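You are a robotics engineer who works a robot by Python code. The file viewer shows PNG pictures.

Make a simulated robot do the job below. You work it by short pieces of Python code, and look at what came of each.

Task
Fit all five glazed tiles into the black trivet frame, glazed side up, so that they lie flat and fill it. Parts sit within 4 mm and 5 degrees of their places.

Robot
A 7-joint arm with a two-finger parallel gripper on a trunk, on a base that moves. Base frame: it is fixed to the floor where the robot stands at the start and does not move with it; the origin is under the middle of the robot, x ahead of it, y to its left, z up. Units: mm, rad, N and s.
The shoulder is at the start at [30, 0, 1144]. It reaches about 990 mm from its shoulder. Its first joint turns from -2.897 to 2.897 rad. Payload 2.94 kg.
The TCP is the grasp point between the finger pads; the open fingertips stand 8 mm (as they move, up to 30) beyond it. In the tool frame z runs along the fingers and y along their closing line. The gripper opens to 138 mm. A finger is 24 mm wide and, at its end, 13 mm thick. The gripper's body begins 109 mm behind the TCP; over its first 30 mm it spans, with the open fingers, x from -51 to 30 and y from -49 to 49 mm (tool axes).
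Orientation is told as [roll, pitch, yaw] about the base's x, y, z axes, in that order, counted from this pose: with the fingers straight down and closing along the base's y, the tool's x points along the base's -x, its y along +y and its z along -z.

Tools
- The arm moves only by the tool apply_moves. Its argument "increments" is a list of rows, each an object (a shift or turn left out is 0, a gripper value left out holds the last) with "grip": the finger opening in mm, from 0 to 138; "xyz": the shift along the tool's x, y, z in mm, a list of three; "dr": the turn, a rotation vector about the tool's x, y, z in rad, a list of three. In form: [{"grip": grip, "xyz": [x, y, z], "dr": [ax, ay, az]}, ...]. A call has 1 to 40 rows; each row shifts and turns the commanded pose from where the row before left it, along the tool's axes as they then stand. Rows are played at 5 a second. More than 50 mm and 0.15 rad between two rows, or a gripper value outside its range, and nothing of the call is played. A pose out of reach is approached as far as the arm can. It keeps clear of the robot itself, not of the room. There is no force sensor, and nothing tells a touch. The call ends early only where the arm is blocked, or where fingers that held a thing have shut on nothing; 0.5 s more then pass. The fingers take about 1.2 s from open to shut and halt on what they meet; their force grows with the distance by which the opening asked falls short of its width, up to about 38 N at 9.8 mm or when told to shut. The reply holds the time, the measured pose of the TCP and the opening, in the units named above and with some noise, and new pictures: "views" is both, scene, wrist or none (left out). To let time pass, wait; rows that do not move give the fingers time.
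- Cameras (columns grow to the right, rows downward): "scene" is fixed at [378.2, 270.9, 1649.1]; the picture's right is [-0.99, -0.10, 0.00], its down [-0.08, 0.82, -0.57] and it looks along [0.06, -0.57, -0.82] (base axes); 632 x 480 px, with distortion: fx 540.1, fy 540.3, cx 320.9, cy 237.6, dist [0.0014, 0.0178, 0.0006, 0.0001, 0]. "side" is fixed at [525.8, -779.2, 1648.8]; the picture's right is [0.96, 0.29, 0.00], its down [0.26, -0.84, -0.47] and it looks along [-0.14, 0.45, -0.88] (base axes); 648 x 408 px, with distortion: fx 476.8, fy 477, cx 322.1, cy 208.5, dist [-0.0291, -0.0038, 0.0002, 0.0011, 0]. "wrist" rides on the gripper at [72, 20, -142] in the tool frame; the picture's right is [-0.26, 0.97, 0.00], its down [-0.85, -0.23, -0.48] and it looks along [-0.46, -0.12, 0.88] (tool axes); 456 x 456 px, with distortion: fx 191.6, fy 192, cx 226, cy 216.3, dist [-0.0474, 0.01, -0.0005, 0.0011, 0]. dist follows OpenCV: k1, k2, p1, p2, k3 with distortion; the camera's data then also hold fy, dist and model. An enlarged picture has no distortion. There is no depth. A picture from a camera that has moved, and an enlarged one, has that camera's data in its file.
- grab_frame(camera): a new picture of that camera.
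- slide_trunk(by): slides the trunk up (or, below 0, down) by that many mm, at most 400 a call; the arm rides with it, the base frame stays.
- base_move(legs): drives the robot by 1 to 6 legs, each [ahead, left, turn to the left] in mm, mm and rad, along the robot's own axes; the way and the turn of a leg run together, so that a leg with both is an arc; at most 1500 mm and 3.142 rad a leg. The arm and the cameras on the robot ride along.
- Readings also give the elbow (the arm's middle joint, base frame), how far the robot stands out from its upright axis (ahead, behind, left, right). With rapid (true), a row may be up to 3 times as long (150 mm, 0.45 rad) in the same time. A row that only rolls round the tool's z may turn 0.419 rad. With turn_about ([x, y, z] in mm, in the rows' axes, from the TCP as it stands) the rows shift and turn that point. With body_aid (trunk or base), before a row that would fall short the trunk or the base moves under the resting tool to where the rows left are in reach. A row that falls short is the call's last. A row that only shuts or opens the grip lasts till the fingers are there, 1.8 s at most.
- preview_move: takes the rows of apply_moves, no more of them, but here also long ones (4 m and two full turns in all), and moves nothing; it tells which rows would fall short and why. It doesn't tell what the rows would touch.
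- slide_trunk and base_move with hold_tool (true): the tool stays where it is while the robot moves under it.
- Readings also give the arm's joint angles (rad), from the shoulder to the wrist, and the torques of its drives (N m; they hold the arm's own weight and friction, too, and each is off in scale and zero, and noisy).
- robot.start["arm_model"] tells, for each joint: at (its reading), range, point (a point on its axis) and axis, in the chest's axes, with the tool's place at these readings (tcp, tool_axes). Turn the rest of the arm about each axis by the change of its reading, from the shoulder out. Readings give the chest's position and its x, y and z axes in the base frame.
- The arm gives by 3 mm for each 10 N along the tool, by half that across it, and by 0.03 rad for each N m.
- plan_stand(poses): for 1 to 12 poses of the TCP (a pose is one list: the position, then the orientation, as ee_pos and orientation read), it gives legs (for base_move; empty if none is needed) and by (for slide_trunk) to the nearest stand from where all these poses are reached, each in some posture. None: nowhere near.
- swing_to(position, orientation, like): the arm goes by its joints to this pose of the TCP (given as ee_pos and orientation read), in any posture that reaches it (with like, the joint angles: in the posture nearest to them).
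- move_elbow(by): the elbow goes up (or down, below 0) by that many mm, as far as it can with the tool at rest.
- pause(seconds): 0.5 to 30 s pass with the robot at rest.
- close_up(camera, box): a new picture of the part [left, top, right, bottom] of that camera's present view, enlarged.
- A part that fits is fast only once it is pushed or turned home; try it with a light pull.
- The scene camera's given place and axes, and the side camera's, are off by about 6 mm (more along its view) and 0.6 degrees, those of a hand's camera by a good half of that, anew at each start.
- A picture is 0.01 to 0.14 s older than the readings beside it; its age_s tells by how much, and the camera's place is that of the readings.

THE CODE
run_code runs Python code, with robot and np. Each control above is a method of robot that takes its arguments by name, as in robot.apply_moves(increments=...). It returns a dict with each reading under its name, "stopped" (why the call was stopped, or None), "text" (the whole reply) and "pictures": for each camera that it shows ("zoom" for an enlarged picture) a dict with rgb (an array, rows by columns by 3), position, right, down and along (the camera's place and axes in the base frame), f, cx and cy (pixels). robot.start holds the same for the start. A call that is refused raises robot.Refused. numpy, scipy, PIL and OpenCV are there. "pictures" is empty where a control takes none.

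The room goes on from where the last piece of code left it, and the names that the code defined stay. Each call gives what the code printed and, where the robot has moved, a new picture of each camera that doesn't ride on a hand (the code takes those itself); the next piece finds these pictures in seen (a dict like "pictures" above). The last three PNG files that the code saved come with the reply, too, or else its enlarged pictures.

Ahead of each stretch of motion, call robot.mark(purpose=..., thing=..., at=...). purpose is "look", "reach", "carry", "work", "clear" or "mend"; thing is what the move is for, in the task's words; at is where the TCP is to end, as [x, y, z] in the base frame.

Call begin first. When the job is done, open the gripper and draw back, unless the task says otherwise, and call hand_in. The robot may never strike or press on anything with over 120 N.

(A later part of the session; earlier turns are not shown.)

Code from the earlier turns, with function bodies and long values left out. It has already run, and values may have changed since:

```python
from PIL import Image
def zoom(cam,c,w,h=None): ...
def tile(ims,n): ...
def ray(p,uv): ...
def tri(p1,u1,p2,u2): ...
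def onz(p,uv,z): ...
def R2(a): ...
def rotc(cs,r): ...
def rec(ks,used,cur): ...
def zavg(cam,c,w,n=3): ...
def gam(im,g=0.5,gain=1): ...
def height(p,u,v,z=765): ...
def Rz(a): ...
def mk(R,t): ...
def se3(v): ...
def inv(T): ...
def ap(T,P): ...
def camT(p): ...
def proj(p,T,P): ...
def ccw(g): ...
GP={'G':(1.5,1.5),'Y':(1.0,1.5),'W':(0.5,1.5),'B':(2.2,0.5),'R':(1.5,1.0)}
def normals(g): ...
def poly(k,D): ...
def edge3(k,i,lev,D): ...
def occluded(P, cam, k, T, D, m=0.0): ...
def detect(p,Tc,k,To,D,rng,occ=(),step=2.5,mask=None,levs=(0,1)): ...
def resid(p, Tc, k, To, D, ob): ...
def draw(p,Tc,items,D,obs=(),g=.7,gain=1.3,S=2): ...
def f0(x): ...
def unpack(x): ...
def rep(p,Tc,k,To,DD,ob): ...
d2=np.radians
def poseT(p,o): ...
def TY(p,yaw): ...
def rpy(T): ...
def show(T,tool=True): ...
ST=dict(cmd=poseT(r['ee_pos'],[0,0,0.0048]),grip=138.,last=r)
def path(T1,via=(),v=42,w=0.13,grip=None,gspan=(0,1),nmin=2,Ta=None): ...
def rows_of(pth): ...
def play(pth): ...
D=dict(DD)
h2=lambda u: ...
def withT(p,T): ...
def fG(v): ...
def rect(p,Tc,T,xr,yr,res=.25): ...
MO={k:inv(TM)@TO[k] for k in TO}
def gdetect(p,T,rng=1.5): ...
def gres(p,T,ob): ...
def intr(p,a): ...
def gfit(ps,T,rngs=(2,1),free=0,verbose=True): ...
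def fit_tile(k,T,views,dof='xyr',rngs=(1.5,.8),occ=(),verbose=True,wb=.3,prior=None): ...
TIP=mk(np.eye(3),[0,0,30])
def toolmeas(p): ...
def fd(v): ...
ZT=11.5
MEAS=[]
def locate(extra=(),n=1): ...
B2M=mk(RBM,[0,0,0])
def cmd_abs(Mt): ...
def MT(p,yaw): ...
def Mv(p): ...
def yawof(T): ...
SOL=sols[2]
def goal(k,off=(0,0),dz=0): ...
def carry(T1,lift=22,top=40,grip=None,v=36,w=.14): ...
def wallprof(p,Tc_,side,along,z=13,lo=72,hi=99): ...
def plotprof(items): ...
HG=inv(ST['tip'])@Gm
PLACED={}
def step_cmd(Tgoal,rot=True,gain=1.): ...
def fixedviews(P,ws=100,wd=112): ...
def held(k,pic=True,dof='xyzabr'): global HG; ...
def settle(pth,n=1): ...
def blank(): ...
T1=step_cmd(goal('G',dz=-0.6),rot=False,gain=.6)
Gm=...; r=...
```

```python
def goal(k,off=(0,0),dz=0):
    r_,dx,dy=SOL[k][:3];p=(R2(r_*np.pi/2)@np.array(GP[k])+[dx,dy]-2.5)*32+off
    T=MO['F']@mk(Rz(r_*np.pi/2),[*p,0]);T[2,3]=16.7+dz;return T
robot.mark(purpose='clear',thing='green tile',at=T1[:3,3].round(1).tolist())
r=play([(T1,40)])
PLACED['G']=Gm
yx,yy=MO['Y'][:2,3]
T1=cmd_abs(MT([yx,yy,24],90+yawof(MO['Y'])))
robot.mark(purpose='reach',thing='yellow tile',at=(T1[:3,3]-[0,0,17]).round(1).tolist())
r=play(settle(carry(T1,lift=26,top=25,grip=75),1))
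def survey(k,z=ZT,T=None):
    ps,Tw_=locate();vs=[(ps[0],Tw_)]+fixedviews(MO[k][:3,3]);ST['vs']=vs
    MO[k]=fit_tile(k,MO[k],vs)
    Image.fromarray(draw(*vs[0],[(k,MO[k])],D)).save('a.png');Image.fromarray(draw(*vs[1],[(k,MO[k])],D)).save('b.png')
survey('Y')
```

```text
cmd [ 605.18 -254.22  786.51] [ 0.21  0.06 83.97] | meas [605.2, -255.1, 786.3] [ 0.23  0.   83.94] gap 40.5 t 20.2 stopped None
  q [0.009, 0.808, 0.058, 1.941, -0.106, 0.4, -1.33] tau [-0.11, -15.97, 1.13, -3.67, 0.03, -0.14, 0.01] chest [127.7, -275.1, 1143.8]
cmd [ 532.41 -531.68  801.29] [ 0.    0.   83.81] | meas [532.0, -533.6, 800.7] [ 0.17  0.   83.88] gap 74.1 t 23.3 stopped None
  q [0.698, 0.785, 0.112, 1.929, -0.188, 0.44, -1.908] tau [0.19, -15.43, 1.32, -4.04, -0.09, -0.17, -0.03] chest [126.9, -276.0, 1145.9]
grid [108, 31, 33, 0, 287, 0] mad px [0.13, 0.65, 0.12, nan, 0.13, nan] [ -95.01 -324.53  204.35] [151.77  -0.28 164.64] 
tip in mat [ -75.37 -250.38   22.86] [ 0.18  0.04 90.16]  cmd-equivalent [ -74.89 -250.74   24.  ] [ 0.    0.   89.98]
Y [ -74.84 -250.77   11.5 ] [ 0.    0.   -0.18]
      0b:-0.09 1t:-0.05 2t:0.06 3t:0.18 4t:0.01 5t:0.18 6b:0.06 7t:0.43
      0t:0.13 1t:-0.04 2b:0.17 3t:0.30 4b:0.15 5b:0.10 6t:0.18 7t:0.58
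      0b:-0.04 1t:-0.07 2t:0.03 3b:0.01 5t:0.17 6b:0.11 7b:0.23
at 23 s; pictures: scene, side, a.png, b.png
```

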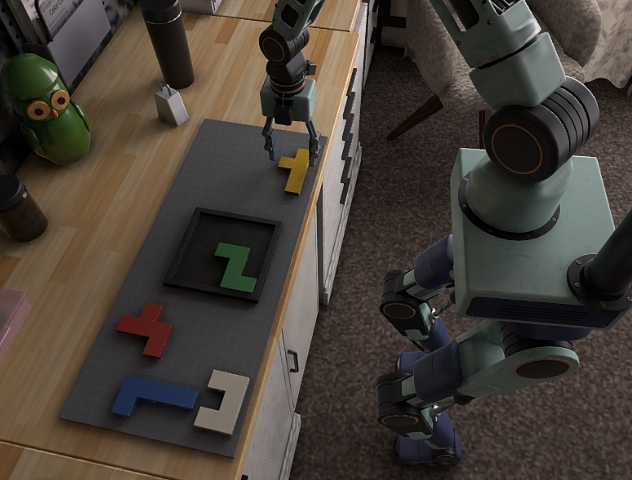

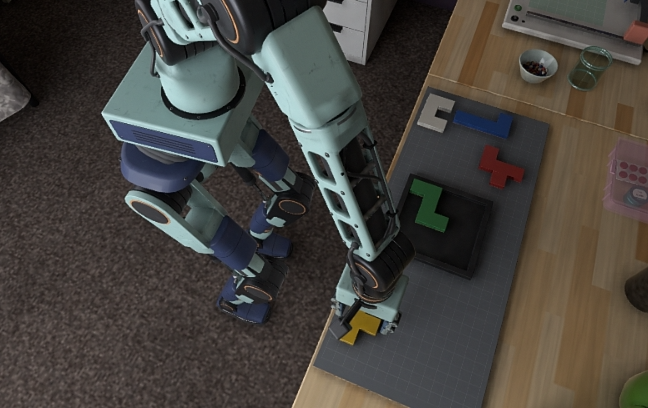

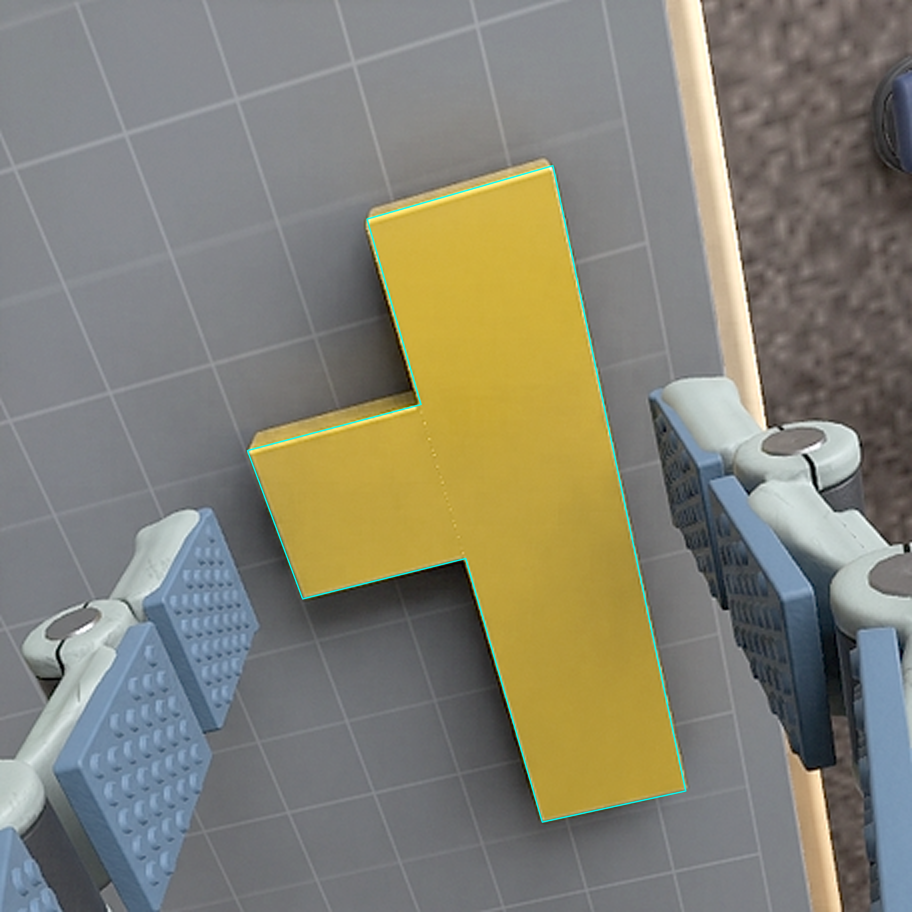

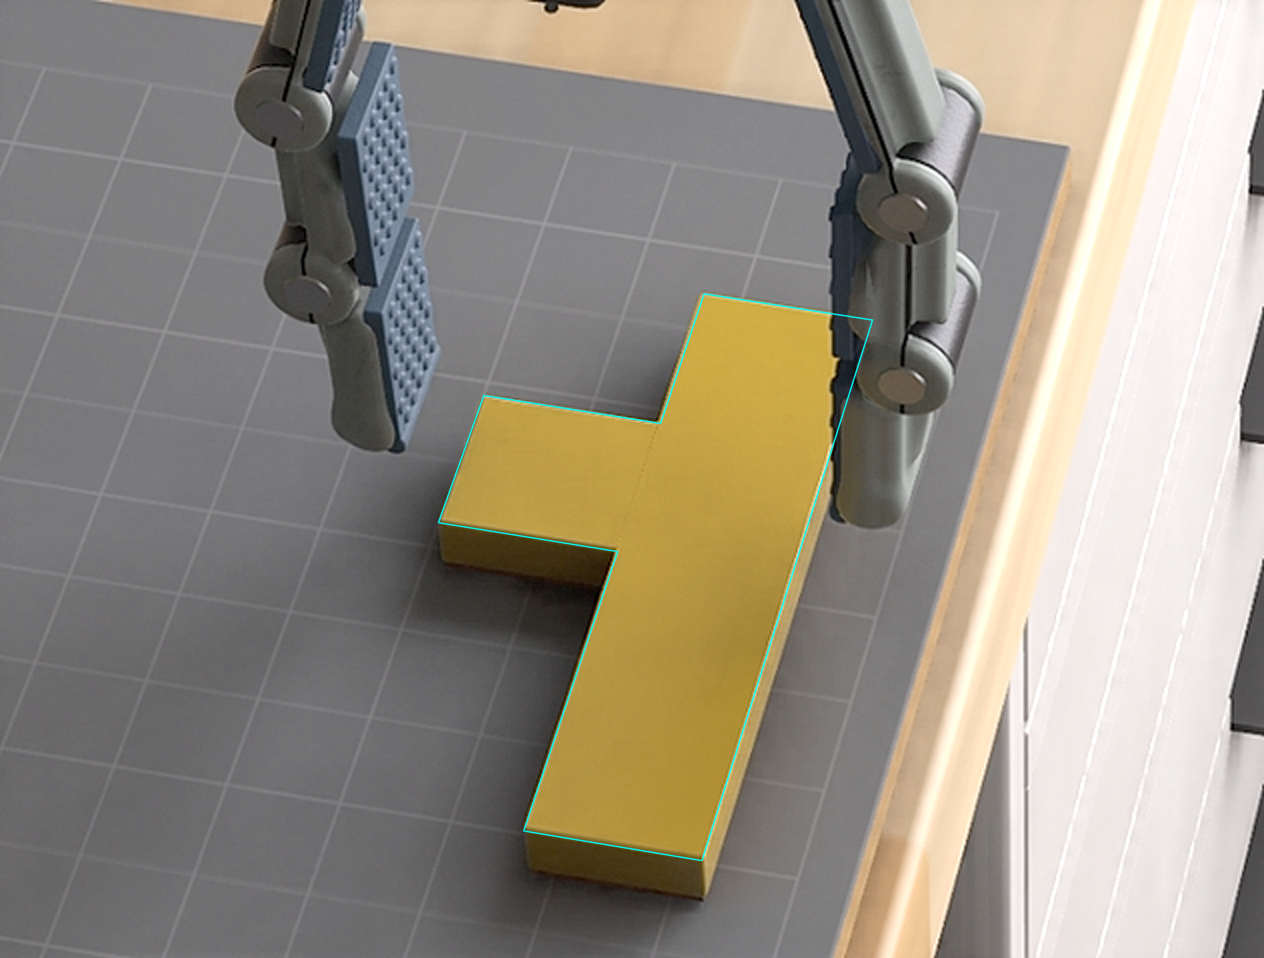

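```python
vs=ST['vs']
for u,v_ in (((212,508),(440,350)),((259,626),(404,451))):
    P,e=tri(withT(*vs[0]),h2(u),withT(*vs[1]),h2(v_));print(ap(inv(ST['tip']),P),e)
def recheck(k):
    vs=fixedviews(PLACED[k][:3,3]);PLACED[k]=fit_tile(k,mk(Rz(d2(yawof(PLACED[k]))),[*PLACED[k][:2,3],16.7]),vs,occ=[(a,b) for a,b in PLACED.items() if a!=k])
    print('off goal',k,PLACED[k][:2,3]-goal(k)[:2,3],round((yawof(PLACED[k])-yawof(goal(k))+180)%360-180,2));return vs
v2=recheck('G');Image.fromarray(draw(*v2[0],list(PLACED.items())+[('Fi',MO['F'])],D)).save('a.png')
```

```text
[ 12.02 -37.43  -2.73] [-0.29  0.   -0.09]
[-11.78 -37.67  -2.22] [-0.18  0.   -0.06]
G [-31.8   33.04  16.7 ] [ 0.    0.   90.03]
      0b:-0.34 1t:0.02 2b:-0.01 3t:0.02 4t:-0.01 6t:-0.01
      0t:0.05 1b:-0.12 2b:0.04 3b:-0.09 4t:0.04 5t:-0.05 6t:0.02 7t:0.04
off goal G [-0.    0.84] 0.03
at 23 s; pictures: a.png
```

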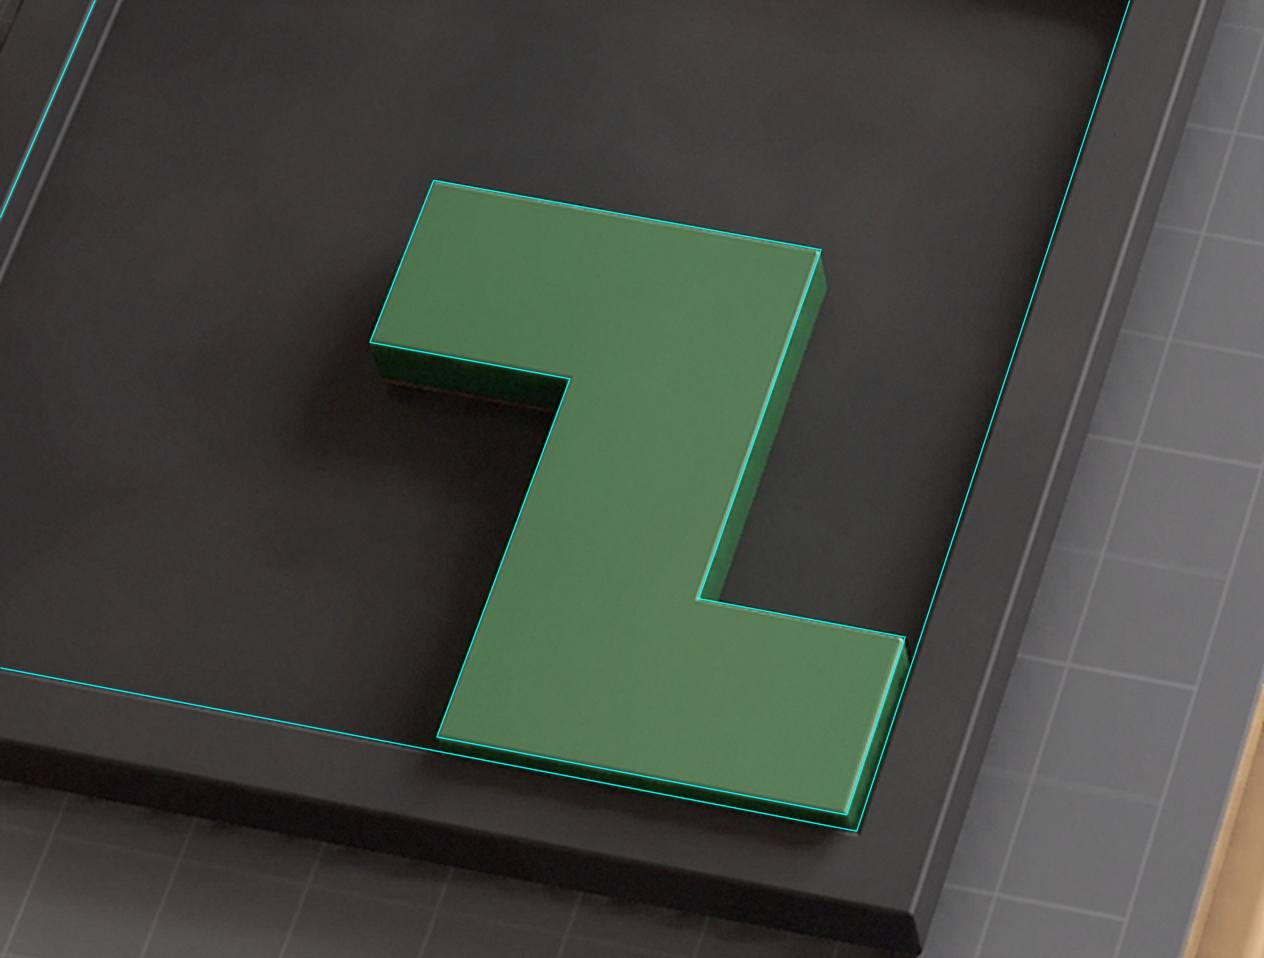

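```python
def tip_cmd(Mt,gain=1.):
    e=ST['tip'][:3,3]-(B2M@ST['cmd']@TIP)[:3,3];Mt=Mt.copy();Mt[:3,3]-=e*gain;return cmd_abs(Mt)
def grasp(k,z,dyaw,grip,name):
    global HG
    T1=tip_cmd(MT([*MO[k][:2,3],z],dyaw+yawof(MO[k])),.85)
    robot.mark(purpose='reach',thing=name,at=T1[:3,3].round(1).tolist())
    play(path(T1,v=7)+[(T1,grip)]);survey(k);HG=inv(ST['tip'])@MO[k]
grasp('Y',7.0,90,55,'yellow tile')
```

```text
cmd [ 532.82 -532.07  785.26] [ 0.    0.   83.65] | meas [532.7, -532.2, 785.9] [ 0.23  0.   83.88] gap 62.9 t 25.0 stopped None
  q [0.689, 0.824, 0.105, 1.913, -0.195, 0.419, -1.901] tau [-0.19, -16.49, 1.53, -4.59, -0.01, -0.31, 0.03] chest [126.9, -276.0, 1145.9]
grid [70, 27, 31, 0, 290, 0] mad px [0.13, 0.74, 0.12, nan, 0.16, nan] [ -93.26 -324.57  189.27] [151.87  -0.37 164.67] 
tip in mat [ -74.   -250.63    7.65] [ 0.29  0.11 90.19]  cmd-equivalent [ -74.44 -251.08    7.97] [ 0.    0.   89.82]
Y [ -73.88 -250.77   11.5 ] [ 0.    0.   -0.16]
      0b:-0.09 1t:-0.07 2t:0.09 3t:0.14 4t:0.01 5t:0.14 6b:0.05 7t:0.45
      0t:0.10 1t:-0.11 2b:0.21 3t:0.22 4b:0.14 5b:0.20 6t:0.17 7t:0.53
      0b:-0.09 1t:-0.15 5t:0.05 6b:0.09 7b:0.21
at 25 s; pictures: scene, side, a.png, b.png
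```

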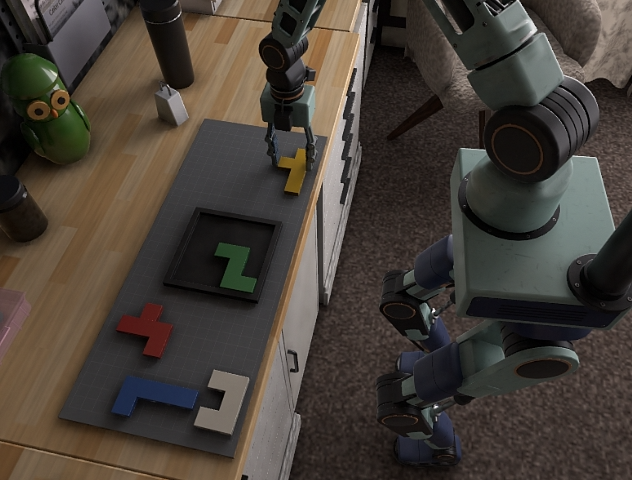

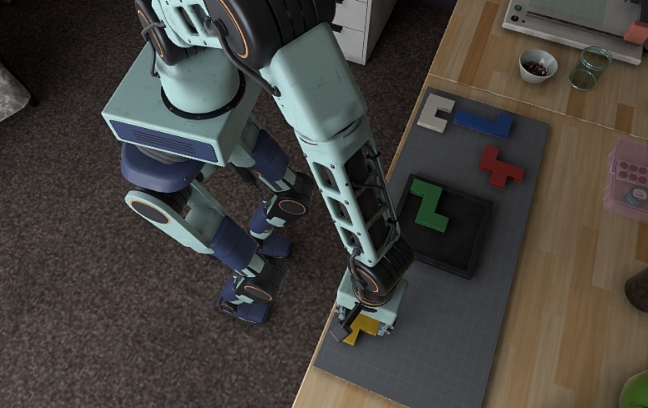

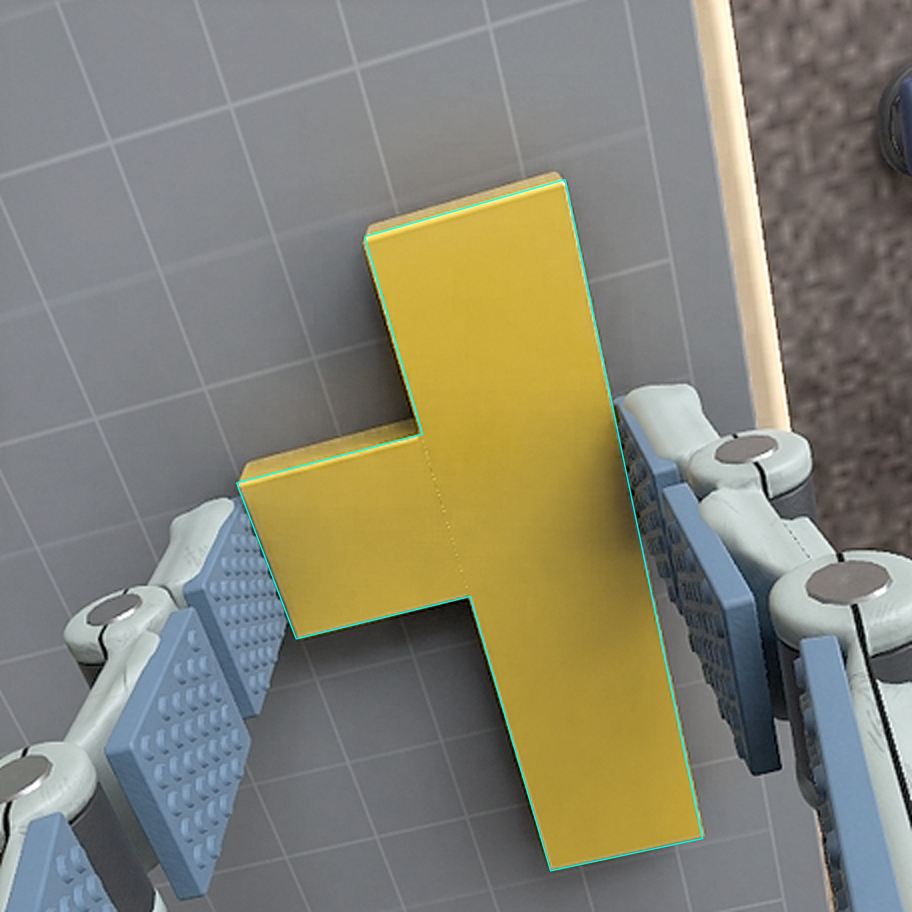

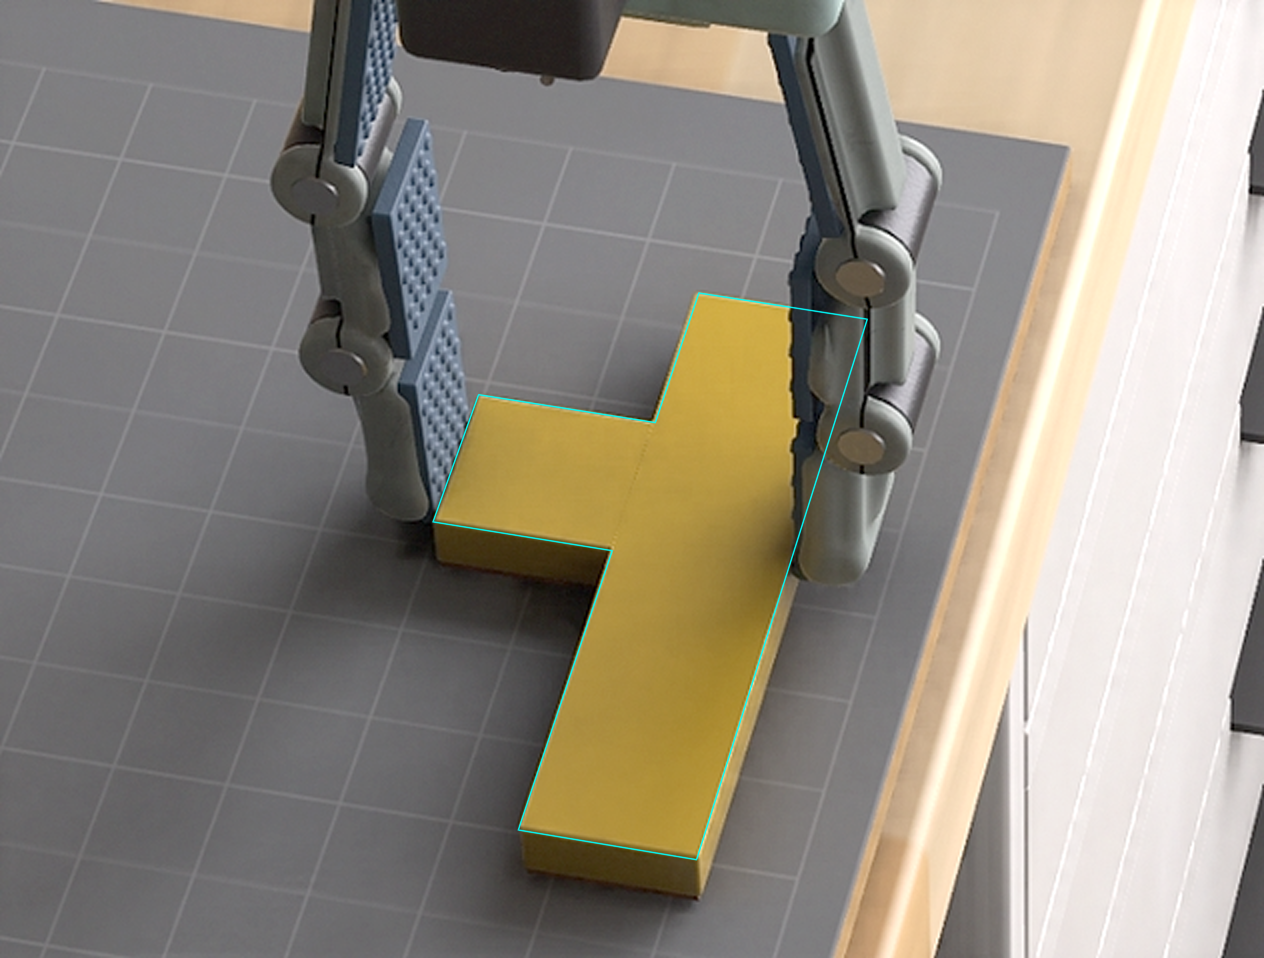

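```python
EF=np.array([.4,.4,-.8])
def bring(k,name,off=(0,0),dz=15.5,top=28):
    Mt=goal(k,off,dz)@inv(HG);Mt[:3,3]-=EF;T1=cmd_abs(Mt)
    robot.mark(purpose='carry',thing=name,at=(T1[:3,3]-[0,0,dz]).round(1).tolist())
    play(settle(carry(T1,top=top),2));return held(k)
Gm=bring('Y','yellow tile')
```

```text
cmd [ 582.49 -317.08  806.43] [ 0.29  0.11 84.18] | meas [583.3, -317.8, 805.2] [ 0.34 -0.29 84.45] gap 62.9 t 28.2 stopped None
  q [0.176, 0.737, 0.08, 2.023, -0.131, 0.393, -1.463] tau [-0.01, -15.33, 1.31, -4.48, 0.09, 0.09, -0.07] chest [127.0, -276.0, 1145.9]
grid [20, 166, 97, 0, 143, 1] mad px [0.07, 0.16, 0.15, nan, 0.08, 3.66] [ -65.69 -106.64  209.25] [151.61  -0.48 165.11] 
tip in mat [-47.12 -31.67  27.98] [ 0.33 -0.18 90.63]  cmd-equivalent [-48.32 -32.06  29.15] [ 0.29  0.11 90.35]
pred [-47.   -31.83  31.83] [0.28 0.04 0.27]
Y [-46.92 -31.91  32.5 ] [0.15 2.14 0.51]
      0b:-0.09 1t:-0.00 2t:0.05 3t:0.18 4t:-0.59 5t:0.11 6b:0.14 7t:0.18
      0t:0.03 1t:-0.14 2b:0.32 3t:0.02 5b:0.42 6t:-0.54 7t:0.01
      0b:0.05 1t:-0.33 2t:0.08 3t:0.08 5b:0.23 6b:0.59 7t:0.09
off goal [ 0.88 -0.11 15.8 ] 0.51
at 28 s; pictures: scene, side, a.png, b.png
```

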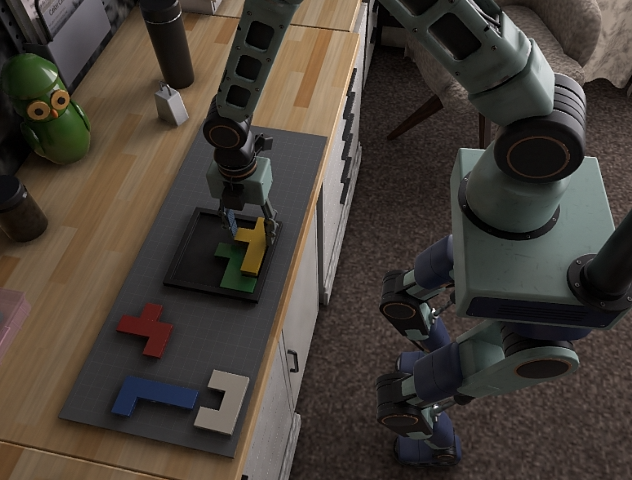

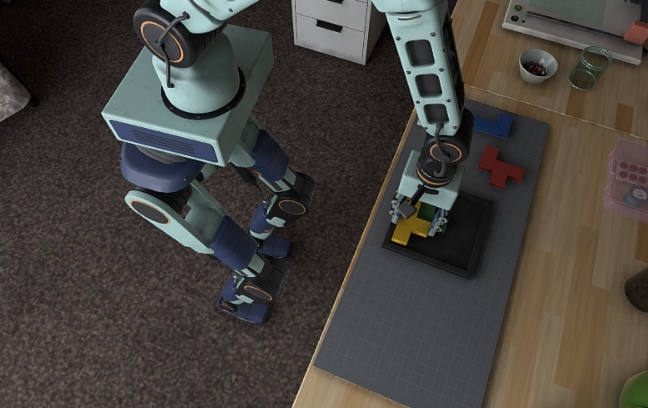

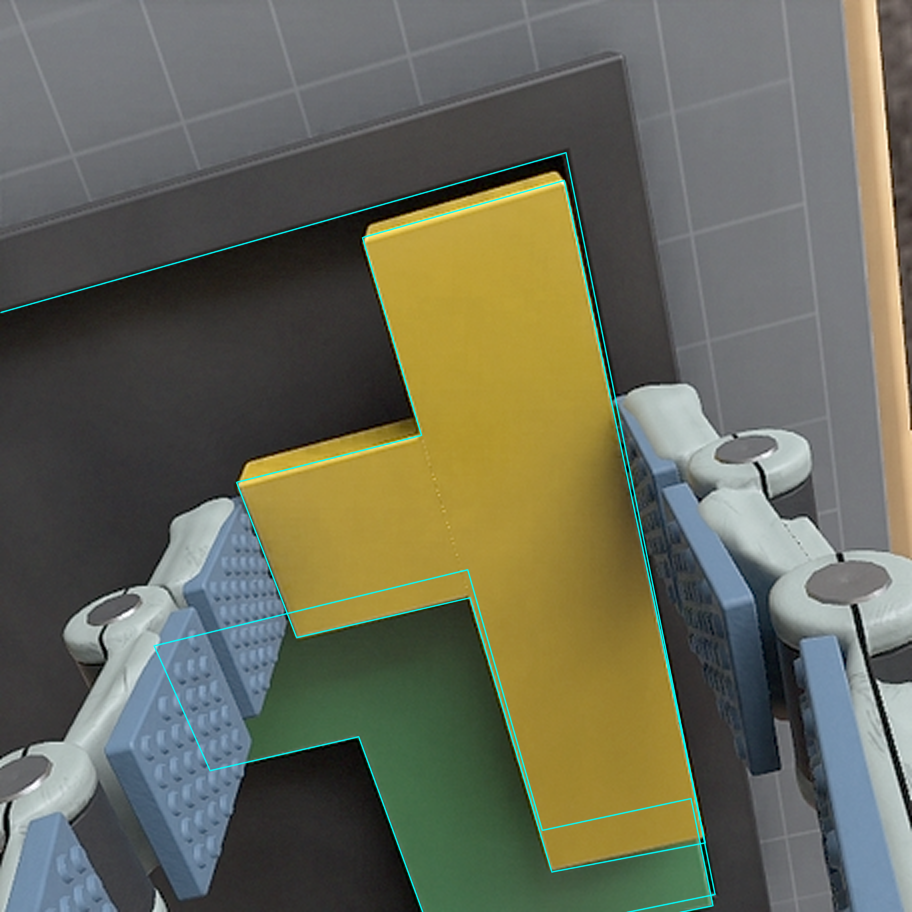

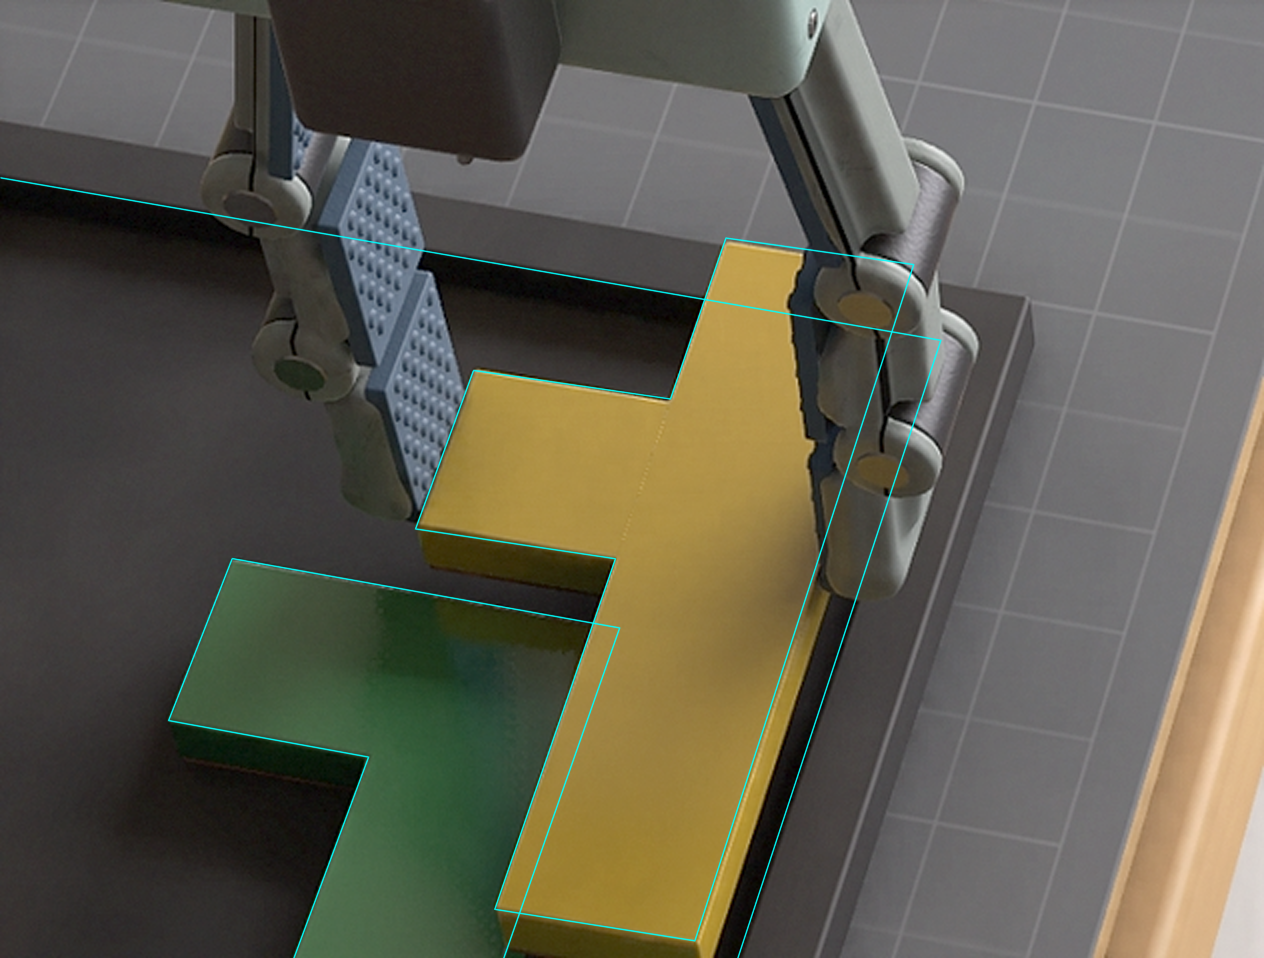

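```python
HG=inv(MEAS[-2][1])@MO['Y']
def held(k,pic=True):
    ps,T=locate();Gp=ST['tip']@HG;print('pred',show(Gp,False))
    vs=[(ps[0],T)]+fixedviews(Gp[:3,3]);ST['vs']=vs
    print('in hand:',rep(ps[0],T,k,Gp,D,detect(ps[0],T,k,Gp,D,1.5)))
    Gm=fit_tile(k,Gp,vs,dof='xyr');ST['held']=Gm
    g_=goal(k);print('off goal',Gm[:3,3]-g_[:3,3],round((yawof(Gm)-yawof(g_)+180)%360-180,2))
    it=[(k,Gm),('Fi',MO['F'])]+list(PLACED.items())
    if pic:
        Image.fromarray(draw(*vs[0],it,D)).save('a.png');Image.fromarray(draw(*vs[1],it,D)).save('b.png')
    else: Image.fromarray(np.hstack([gam(vs[0][0]['rgb'],.7,1.3),gam(vs[1][0]['rgb'],.7,1.3)[:456]])).save('a.png')
    return Gm
ST['held']=fit_tile('Y',ST['tip']@HG,ST['vs'])
T1=step_cmd(goal('Y',(-.15,.4),dz=12.3),rot=(.7,.7,.9),gain=.8)
r=play(settle(path(T1,v=3),2));Gm=held('Y',pic=False)
```

```text
Y [-47.06 -31.82  31.83] [0.28 0.04 0.26]
      0b:-0.09 1t:-0.02 2t:0.06 3t:0.18 4t:-0.03 5t:0.07 6b:0.11 7t:0.52
      0t:0.14 1t:-0.19 2b:0.41 3t:0.14 5b:0.33 6t:0.21 7t:0.50
      0b:0.01 1t:-0.26 2t:0.09 3t:0.05 5t:0.14 6b:0.15 7t:0.36
step [-0.71  0.34 -2.83] [-0.2  -0.03 -0.24]
cmd [ 581.81 -316.57  803.6 ] [ 0.26  0.3  83.94] | meas [582.2, -317.5, 803.2] [ 0.17  0.34 83.88] gap 62.9 t 29.1 stopped None
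  q [0.161, 0.738, 0.066, 2.028, -0.134, 0.382, -1.445] tau [0.45, -15.25, 1.5, -4.08, -0.03, -0.15, -0.05] chest [127.1, -276.0, 1145.9]
grid [21, 166, 96, 0, 146, 0] mad px [0.08, 0.15, 0.19, nan, 0.08, nan] [ -67.68 -105.21  207.87] [152.09  -0.25 164.59] 
tip in mat [-48.13 -32.07  25.96] [ 0.23  0.35 90.11]  cmd-equivalent [-49.03 -31.72  26.32] [ 0.26  0.3  90.11]
pred [-48.01 -32.2   29.81] [-0.24 -0.06 -0.24]
in hand: 0b:-0.09 1t:-0.09 2t:0.06 3t:0.13 4t:-0.03 5t:0.11 6b:0.11 7t:0.46
Y [-48.02 -32.18  29.81] [-0.24 -0.06 -0.27]
      0b:-0.08 1t:-0.07 2t:0.05 3t:0.11 4t:-0.05 5t:0.09 6b:0.14 7t:0.49
      0t:0.11 1t:-0.16 2b:0.50 3t:0.15 5b:0.31 6t:0.21 7t:0.55
      0b:-0.03 1t:-0.17 2t:0.15 3t:0.16 5t:0.06 6b:0.13 7t:0.43
off goal [-0.22 -0.38 13.11] -0.27
at 29 s; pictures: scene, side, a.png
```

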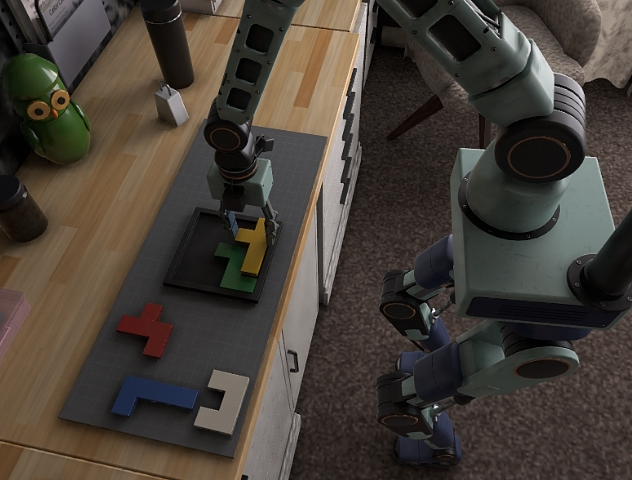

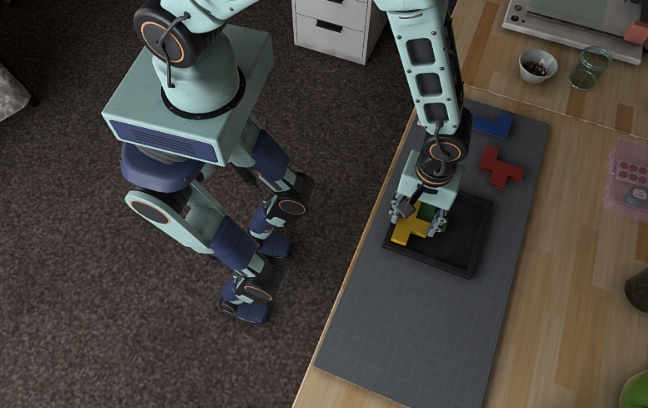

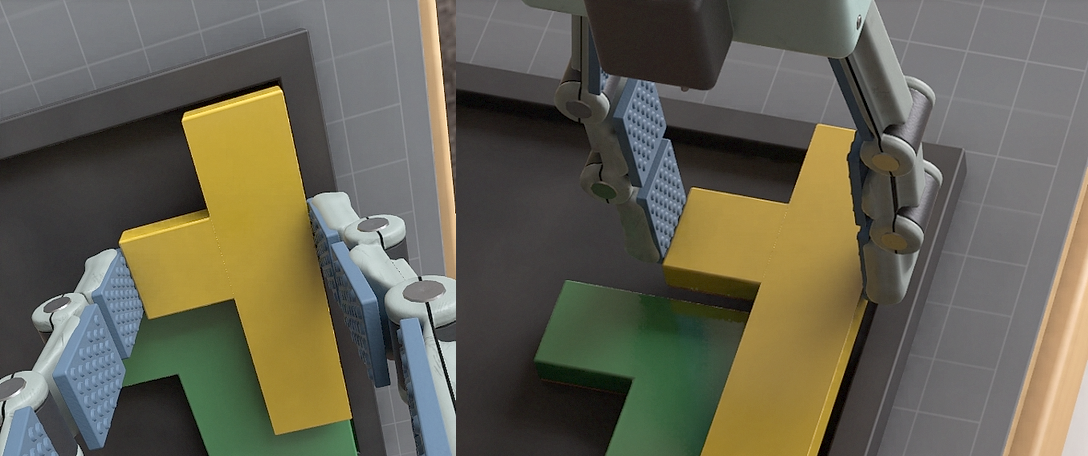

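```python
T1=step_cmd(goal('Y',(-.1,.4),dz=3.5),rot=(.4,.4,.5),gain=.8)
r=play(settle(path(T1,v=3.5),2));Gm=held('Y',pic=False)
```

```text
step [ 0.1   0.62 -9.61] [0.1  0.02 0.14]
cmd [ 581.98 -316.01  793.99] [ 0.29  0.2  84.08] | meas [582.8, -316.1, 792.8] [ 0.17  0.34 83.88] gap 62.9 t 30.8 stopped None
  q [0.154, 0.764, 0.063, 2.021, -0.136, 0.363, -1.44] tau [0.55, -15.51, 1.39, -4.3, -0.01, -0.15, -0.04] chest [127.0, -276.0, 1145.9]
grid [19, 153, 85, 0, 143, 0] mad px [0.04, 0.16, 0.16, nan, 0.07, nan] [ -67.5  -103.95  197.76] [152.08  -0.23 164.61] 
tip in mat [-47.93 -30.79  15.85] [ 0.21  0.35 90.13]  cmd-equivalent [-48.93 -31.1   16.71] [ 0.29  0.2  90.25]
pred [-47.81 -30.92  19.71] [-0.24 -0.08 -0.22]
in hand: 0b:-0.10 1t:-0.08 2t:0.06 3t:0.15 4t:-0.03 5t:0.18 6b:0.07 7t:0.46
Y [-47.82 -30.9   19.71] [-0.24 -0.08 -0.27]
      0b:-0.10 1t:-0.07 2t:0.06 3t:0.12 4t:-0.05 5t:0.19 6b:0.09 7t:0.49
      0t:0.11 1t:-0.10 3t:0.20 5b:0.19 6t:0.22 7t:0.57
      0b:-0.02 1t:-0.19 2t:0.08 3t:0.09 5t:0.05 6b:-0.25 7t:0.43
off goal [-0.02  0.9   3.01] -0.27
at 31 s; pictures: scene, side, a.png
```

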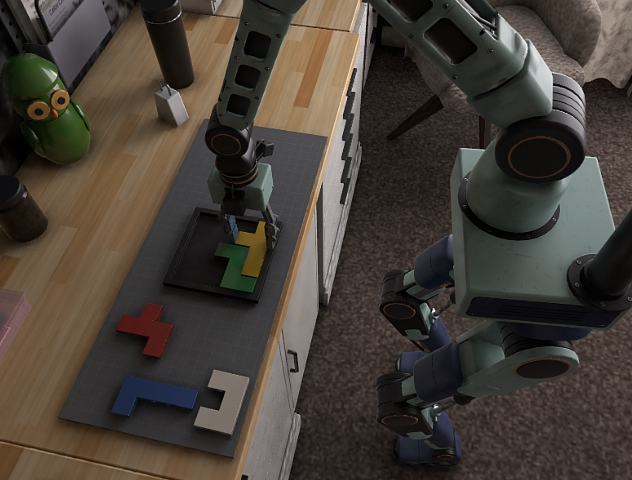

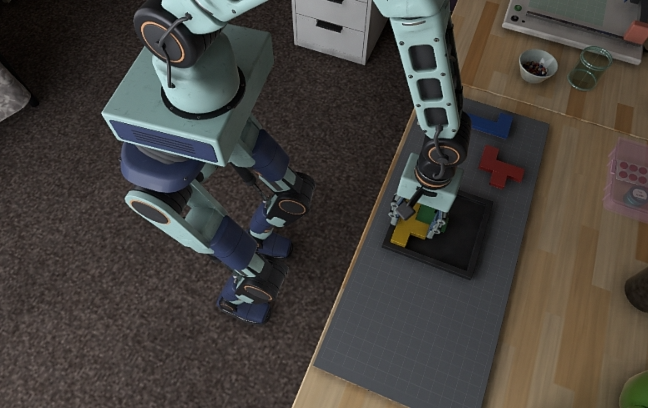

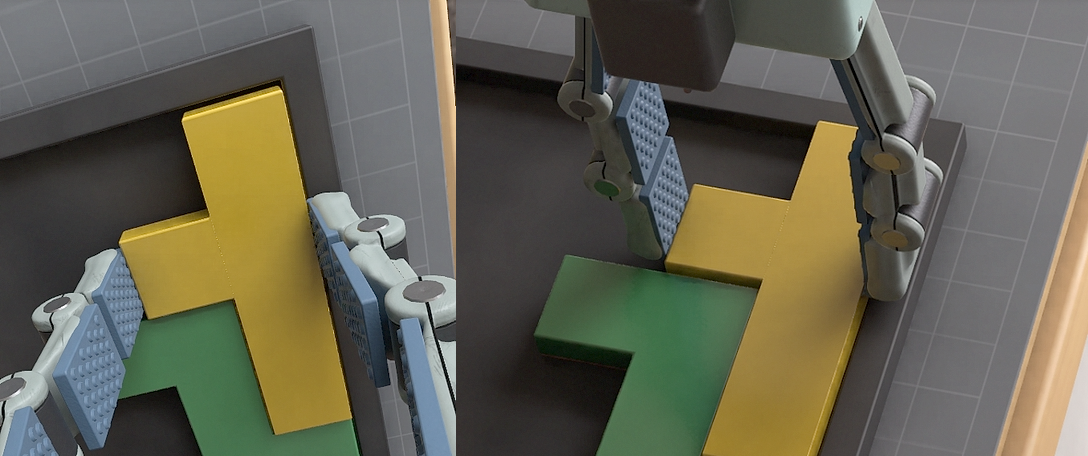

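```python
T1=step_cmd(goal('Y',(-.1,.5),dz=0.1),rot=False,gain=.7)
r=play(settle(path(T1,v=3),1));Gm=held('Y',pic=False)
def release_go(k,name,g1,k2,name2,dyaw,g2,z=22):
    T1=ST['cmd'];robot.mark(purpose='clear',thing=name,at=T1[:3,3].round(1).tolist())
    play([(T1,g1)]);PLACED[k]=ST['held']
    T1=cmd_abs(MT([*MO[k2][:2,3],z],dyaw+yawof(MO[k2])))
    robot.mark(purpose='reach',thing=name2,at=(T1[:3,3]-[0,0,z-9]).round(1).tolist())
    play(settle(carry(T1,lift=26,top=25,grip=g2),1));survey(k2)
if Gm[2,3]<17.8:
    release_go('Y','yellow tile',71,'W','white tile',90,42)
    for k in PLACED: v2=recheck(k)
    Image.fromarray(draw(*v2[0],list(PLACED.items())+[('Fi',MO['F'])],D)).save('c.png')
```

```text
step [-0.06 -0.28 -2.91] [0. 0. 0.]
cmd [ 581.9  -316.28  791.09] [ 0.29  0.2  84.08] | meas [583.0, -316.1, 789.8] [ 0.17  0.34 83.88] gap 62.9 t 31.5 stopped None
  q [0.154, 0.771, 0.063, 2.018, -0.138, 0.361, -1.438] tau [0.86, -16.04, 1.42, -3.94, 0.03, -0.1, -0.09] chest [127.0, -276.0, 1146.0]
grid [17, 152, 84, 0, 142, 0] mad px [0.03, 0.16, 0.16, nan, 0.07, nan] [ -67.24 -103.9   195.5 ] [152.08  -0.24 164.61] 
tip in mat [-47.7  -30.73  13.59] [ 0.22  0.34 90.13]  cmd-equivalent [-48.99 -31.37  13.8 ] [ 0.29  0.2  90.25]
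pred [-47.59 -30.86  17.45] [-0.24 -0.07 -0.22]
in hand: 0b:-0.11 1t:-0.09 2t:0.10 3t:0.27 4t:-0.01 5t:0.14 6b:-0.02 7t:0.46
Y [-47.59 -30.83  17.45] [-0.24 -0.07 -0.29]
      0b:-0.10 1t:-0.08 2t:0.09 3t:0.23 4t:-0.05 5t:0.16 6b:0.04 7t:0.50
      0t:0.08 1t:-0.18 3t:0.23 5b:-0.68 6t:0.17 7t:0.52
      0b:-0.01 1t:-0.25 2t:0.07 3t:0.01 5t:0.09 6b:0.08 7t:0.40
off goal [0.21 0.97 0.75] -0.29
cmd [ 581.9  -316.28  791.09] [ 0.29  0.2  84.08] | meas [583.2, -316.1, 789.8] [ 0.17  0.34 83.88] gap 70.2 t 32.3 stopped None
  q [0.154, 0.771, 0.063, 2.018, -0.138, 0.361, -1.438] tau [0.24, -15.84, 1.25, -3.35, 0.05, -0.16, -0.05] chest [126.9, -276.0, 1146.0]
cmd [561.92   0.74 799.29] [ 0.    0.   82.88] | meas [561.4, -1.0, 797.6] [ 0.29  0.23 82.85] gap 41.1 t 35.7 stopped None
  q [-0.574, 0.838, 0.024, 1.794, -0.035, 0.515, -0.82] tau [0.47, -17.51, 1.15, -4.44, 0.06, -0.14, -0.09] chest [126.9, -276.0, 1145.7]
grid [28, 134, 47, 0, 158, 0] mad px [1.07, 0.13, 0.11, nan, 0.13, nan] [-122.59  209.22  203.11] [152.02  -0.33 163.65] 
tip in mat [-102.03  282.31   21.28] [ 0.29  0.26 89.17]  cmd-equivalent [-102.78  281.76   22.  ] [ 0.    0.   89.05]
W [-102.71  281.81   11.5 ] [ 0.    0.   -0.96]
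      0t:-0.11 1t:0.04 2b:0.37 3t:-0.17 4t:0.02 5b:0.06 6b:0.15 7t:0.00
      0b:0.06 1t:0.11 2t:0.16 3t:0.05 4b:0.10 5b:-0.03 6t:0.12
      0t:0.17 1b:-0.47 2b:-0.03 3b:0.26 4t:0.17 5t:0.04 6b:-0.02 7b:0.01
G [-31.78  33.06  16.7 ] [ 0.    0.   90.03]
      0b:-0.35 1t:0.05 3t:-0.12
      0t:0.06 3b:-0.07 4t:0.03 5t:-0.06 6t:0.01 7t:0.04
off goal G [0.02 0.86] 0.03
Y [-47.7  -30.92  16.7 ] [0.   0.   0.05]
      6t:0.06 7t:0.49
      0b:0.02 1t:0.04 2t:0.02 3t:0.34 4t:-0.05 5t:0.06 6b:-0.37 7t:0.40
off goal Y [0.1  0.88] 0.05
at 36 s; pictures: scene, side, a.png, b.png, c.png
```

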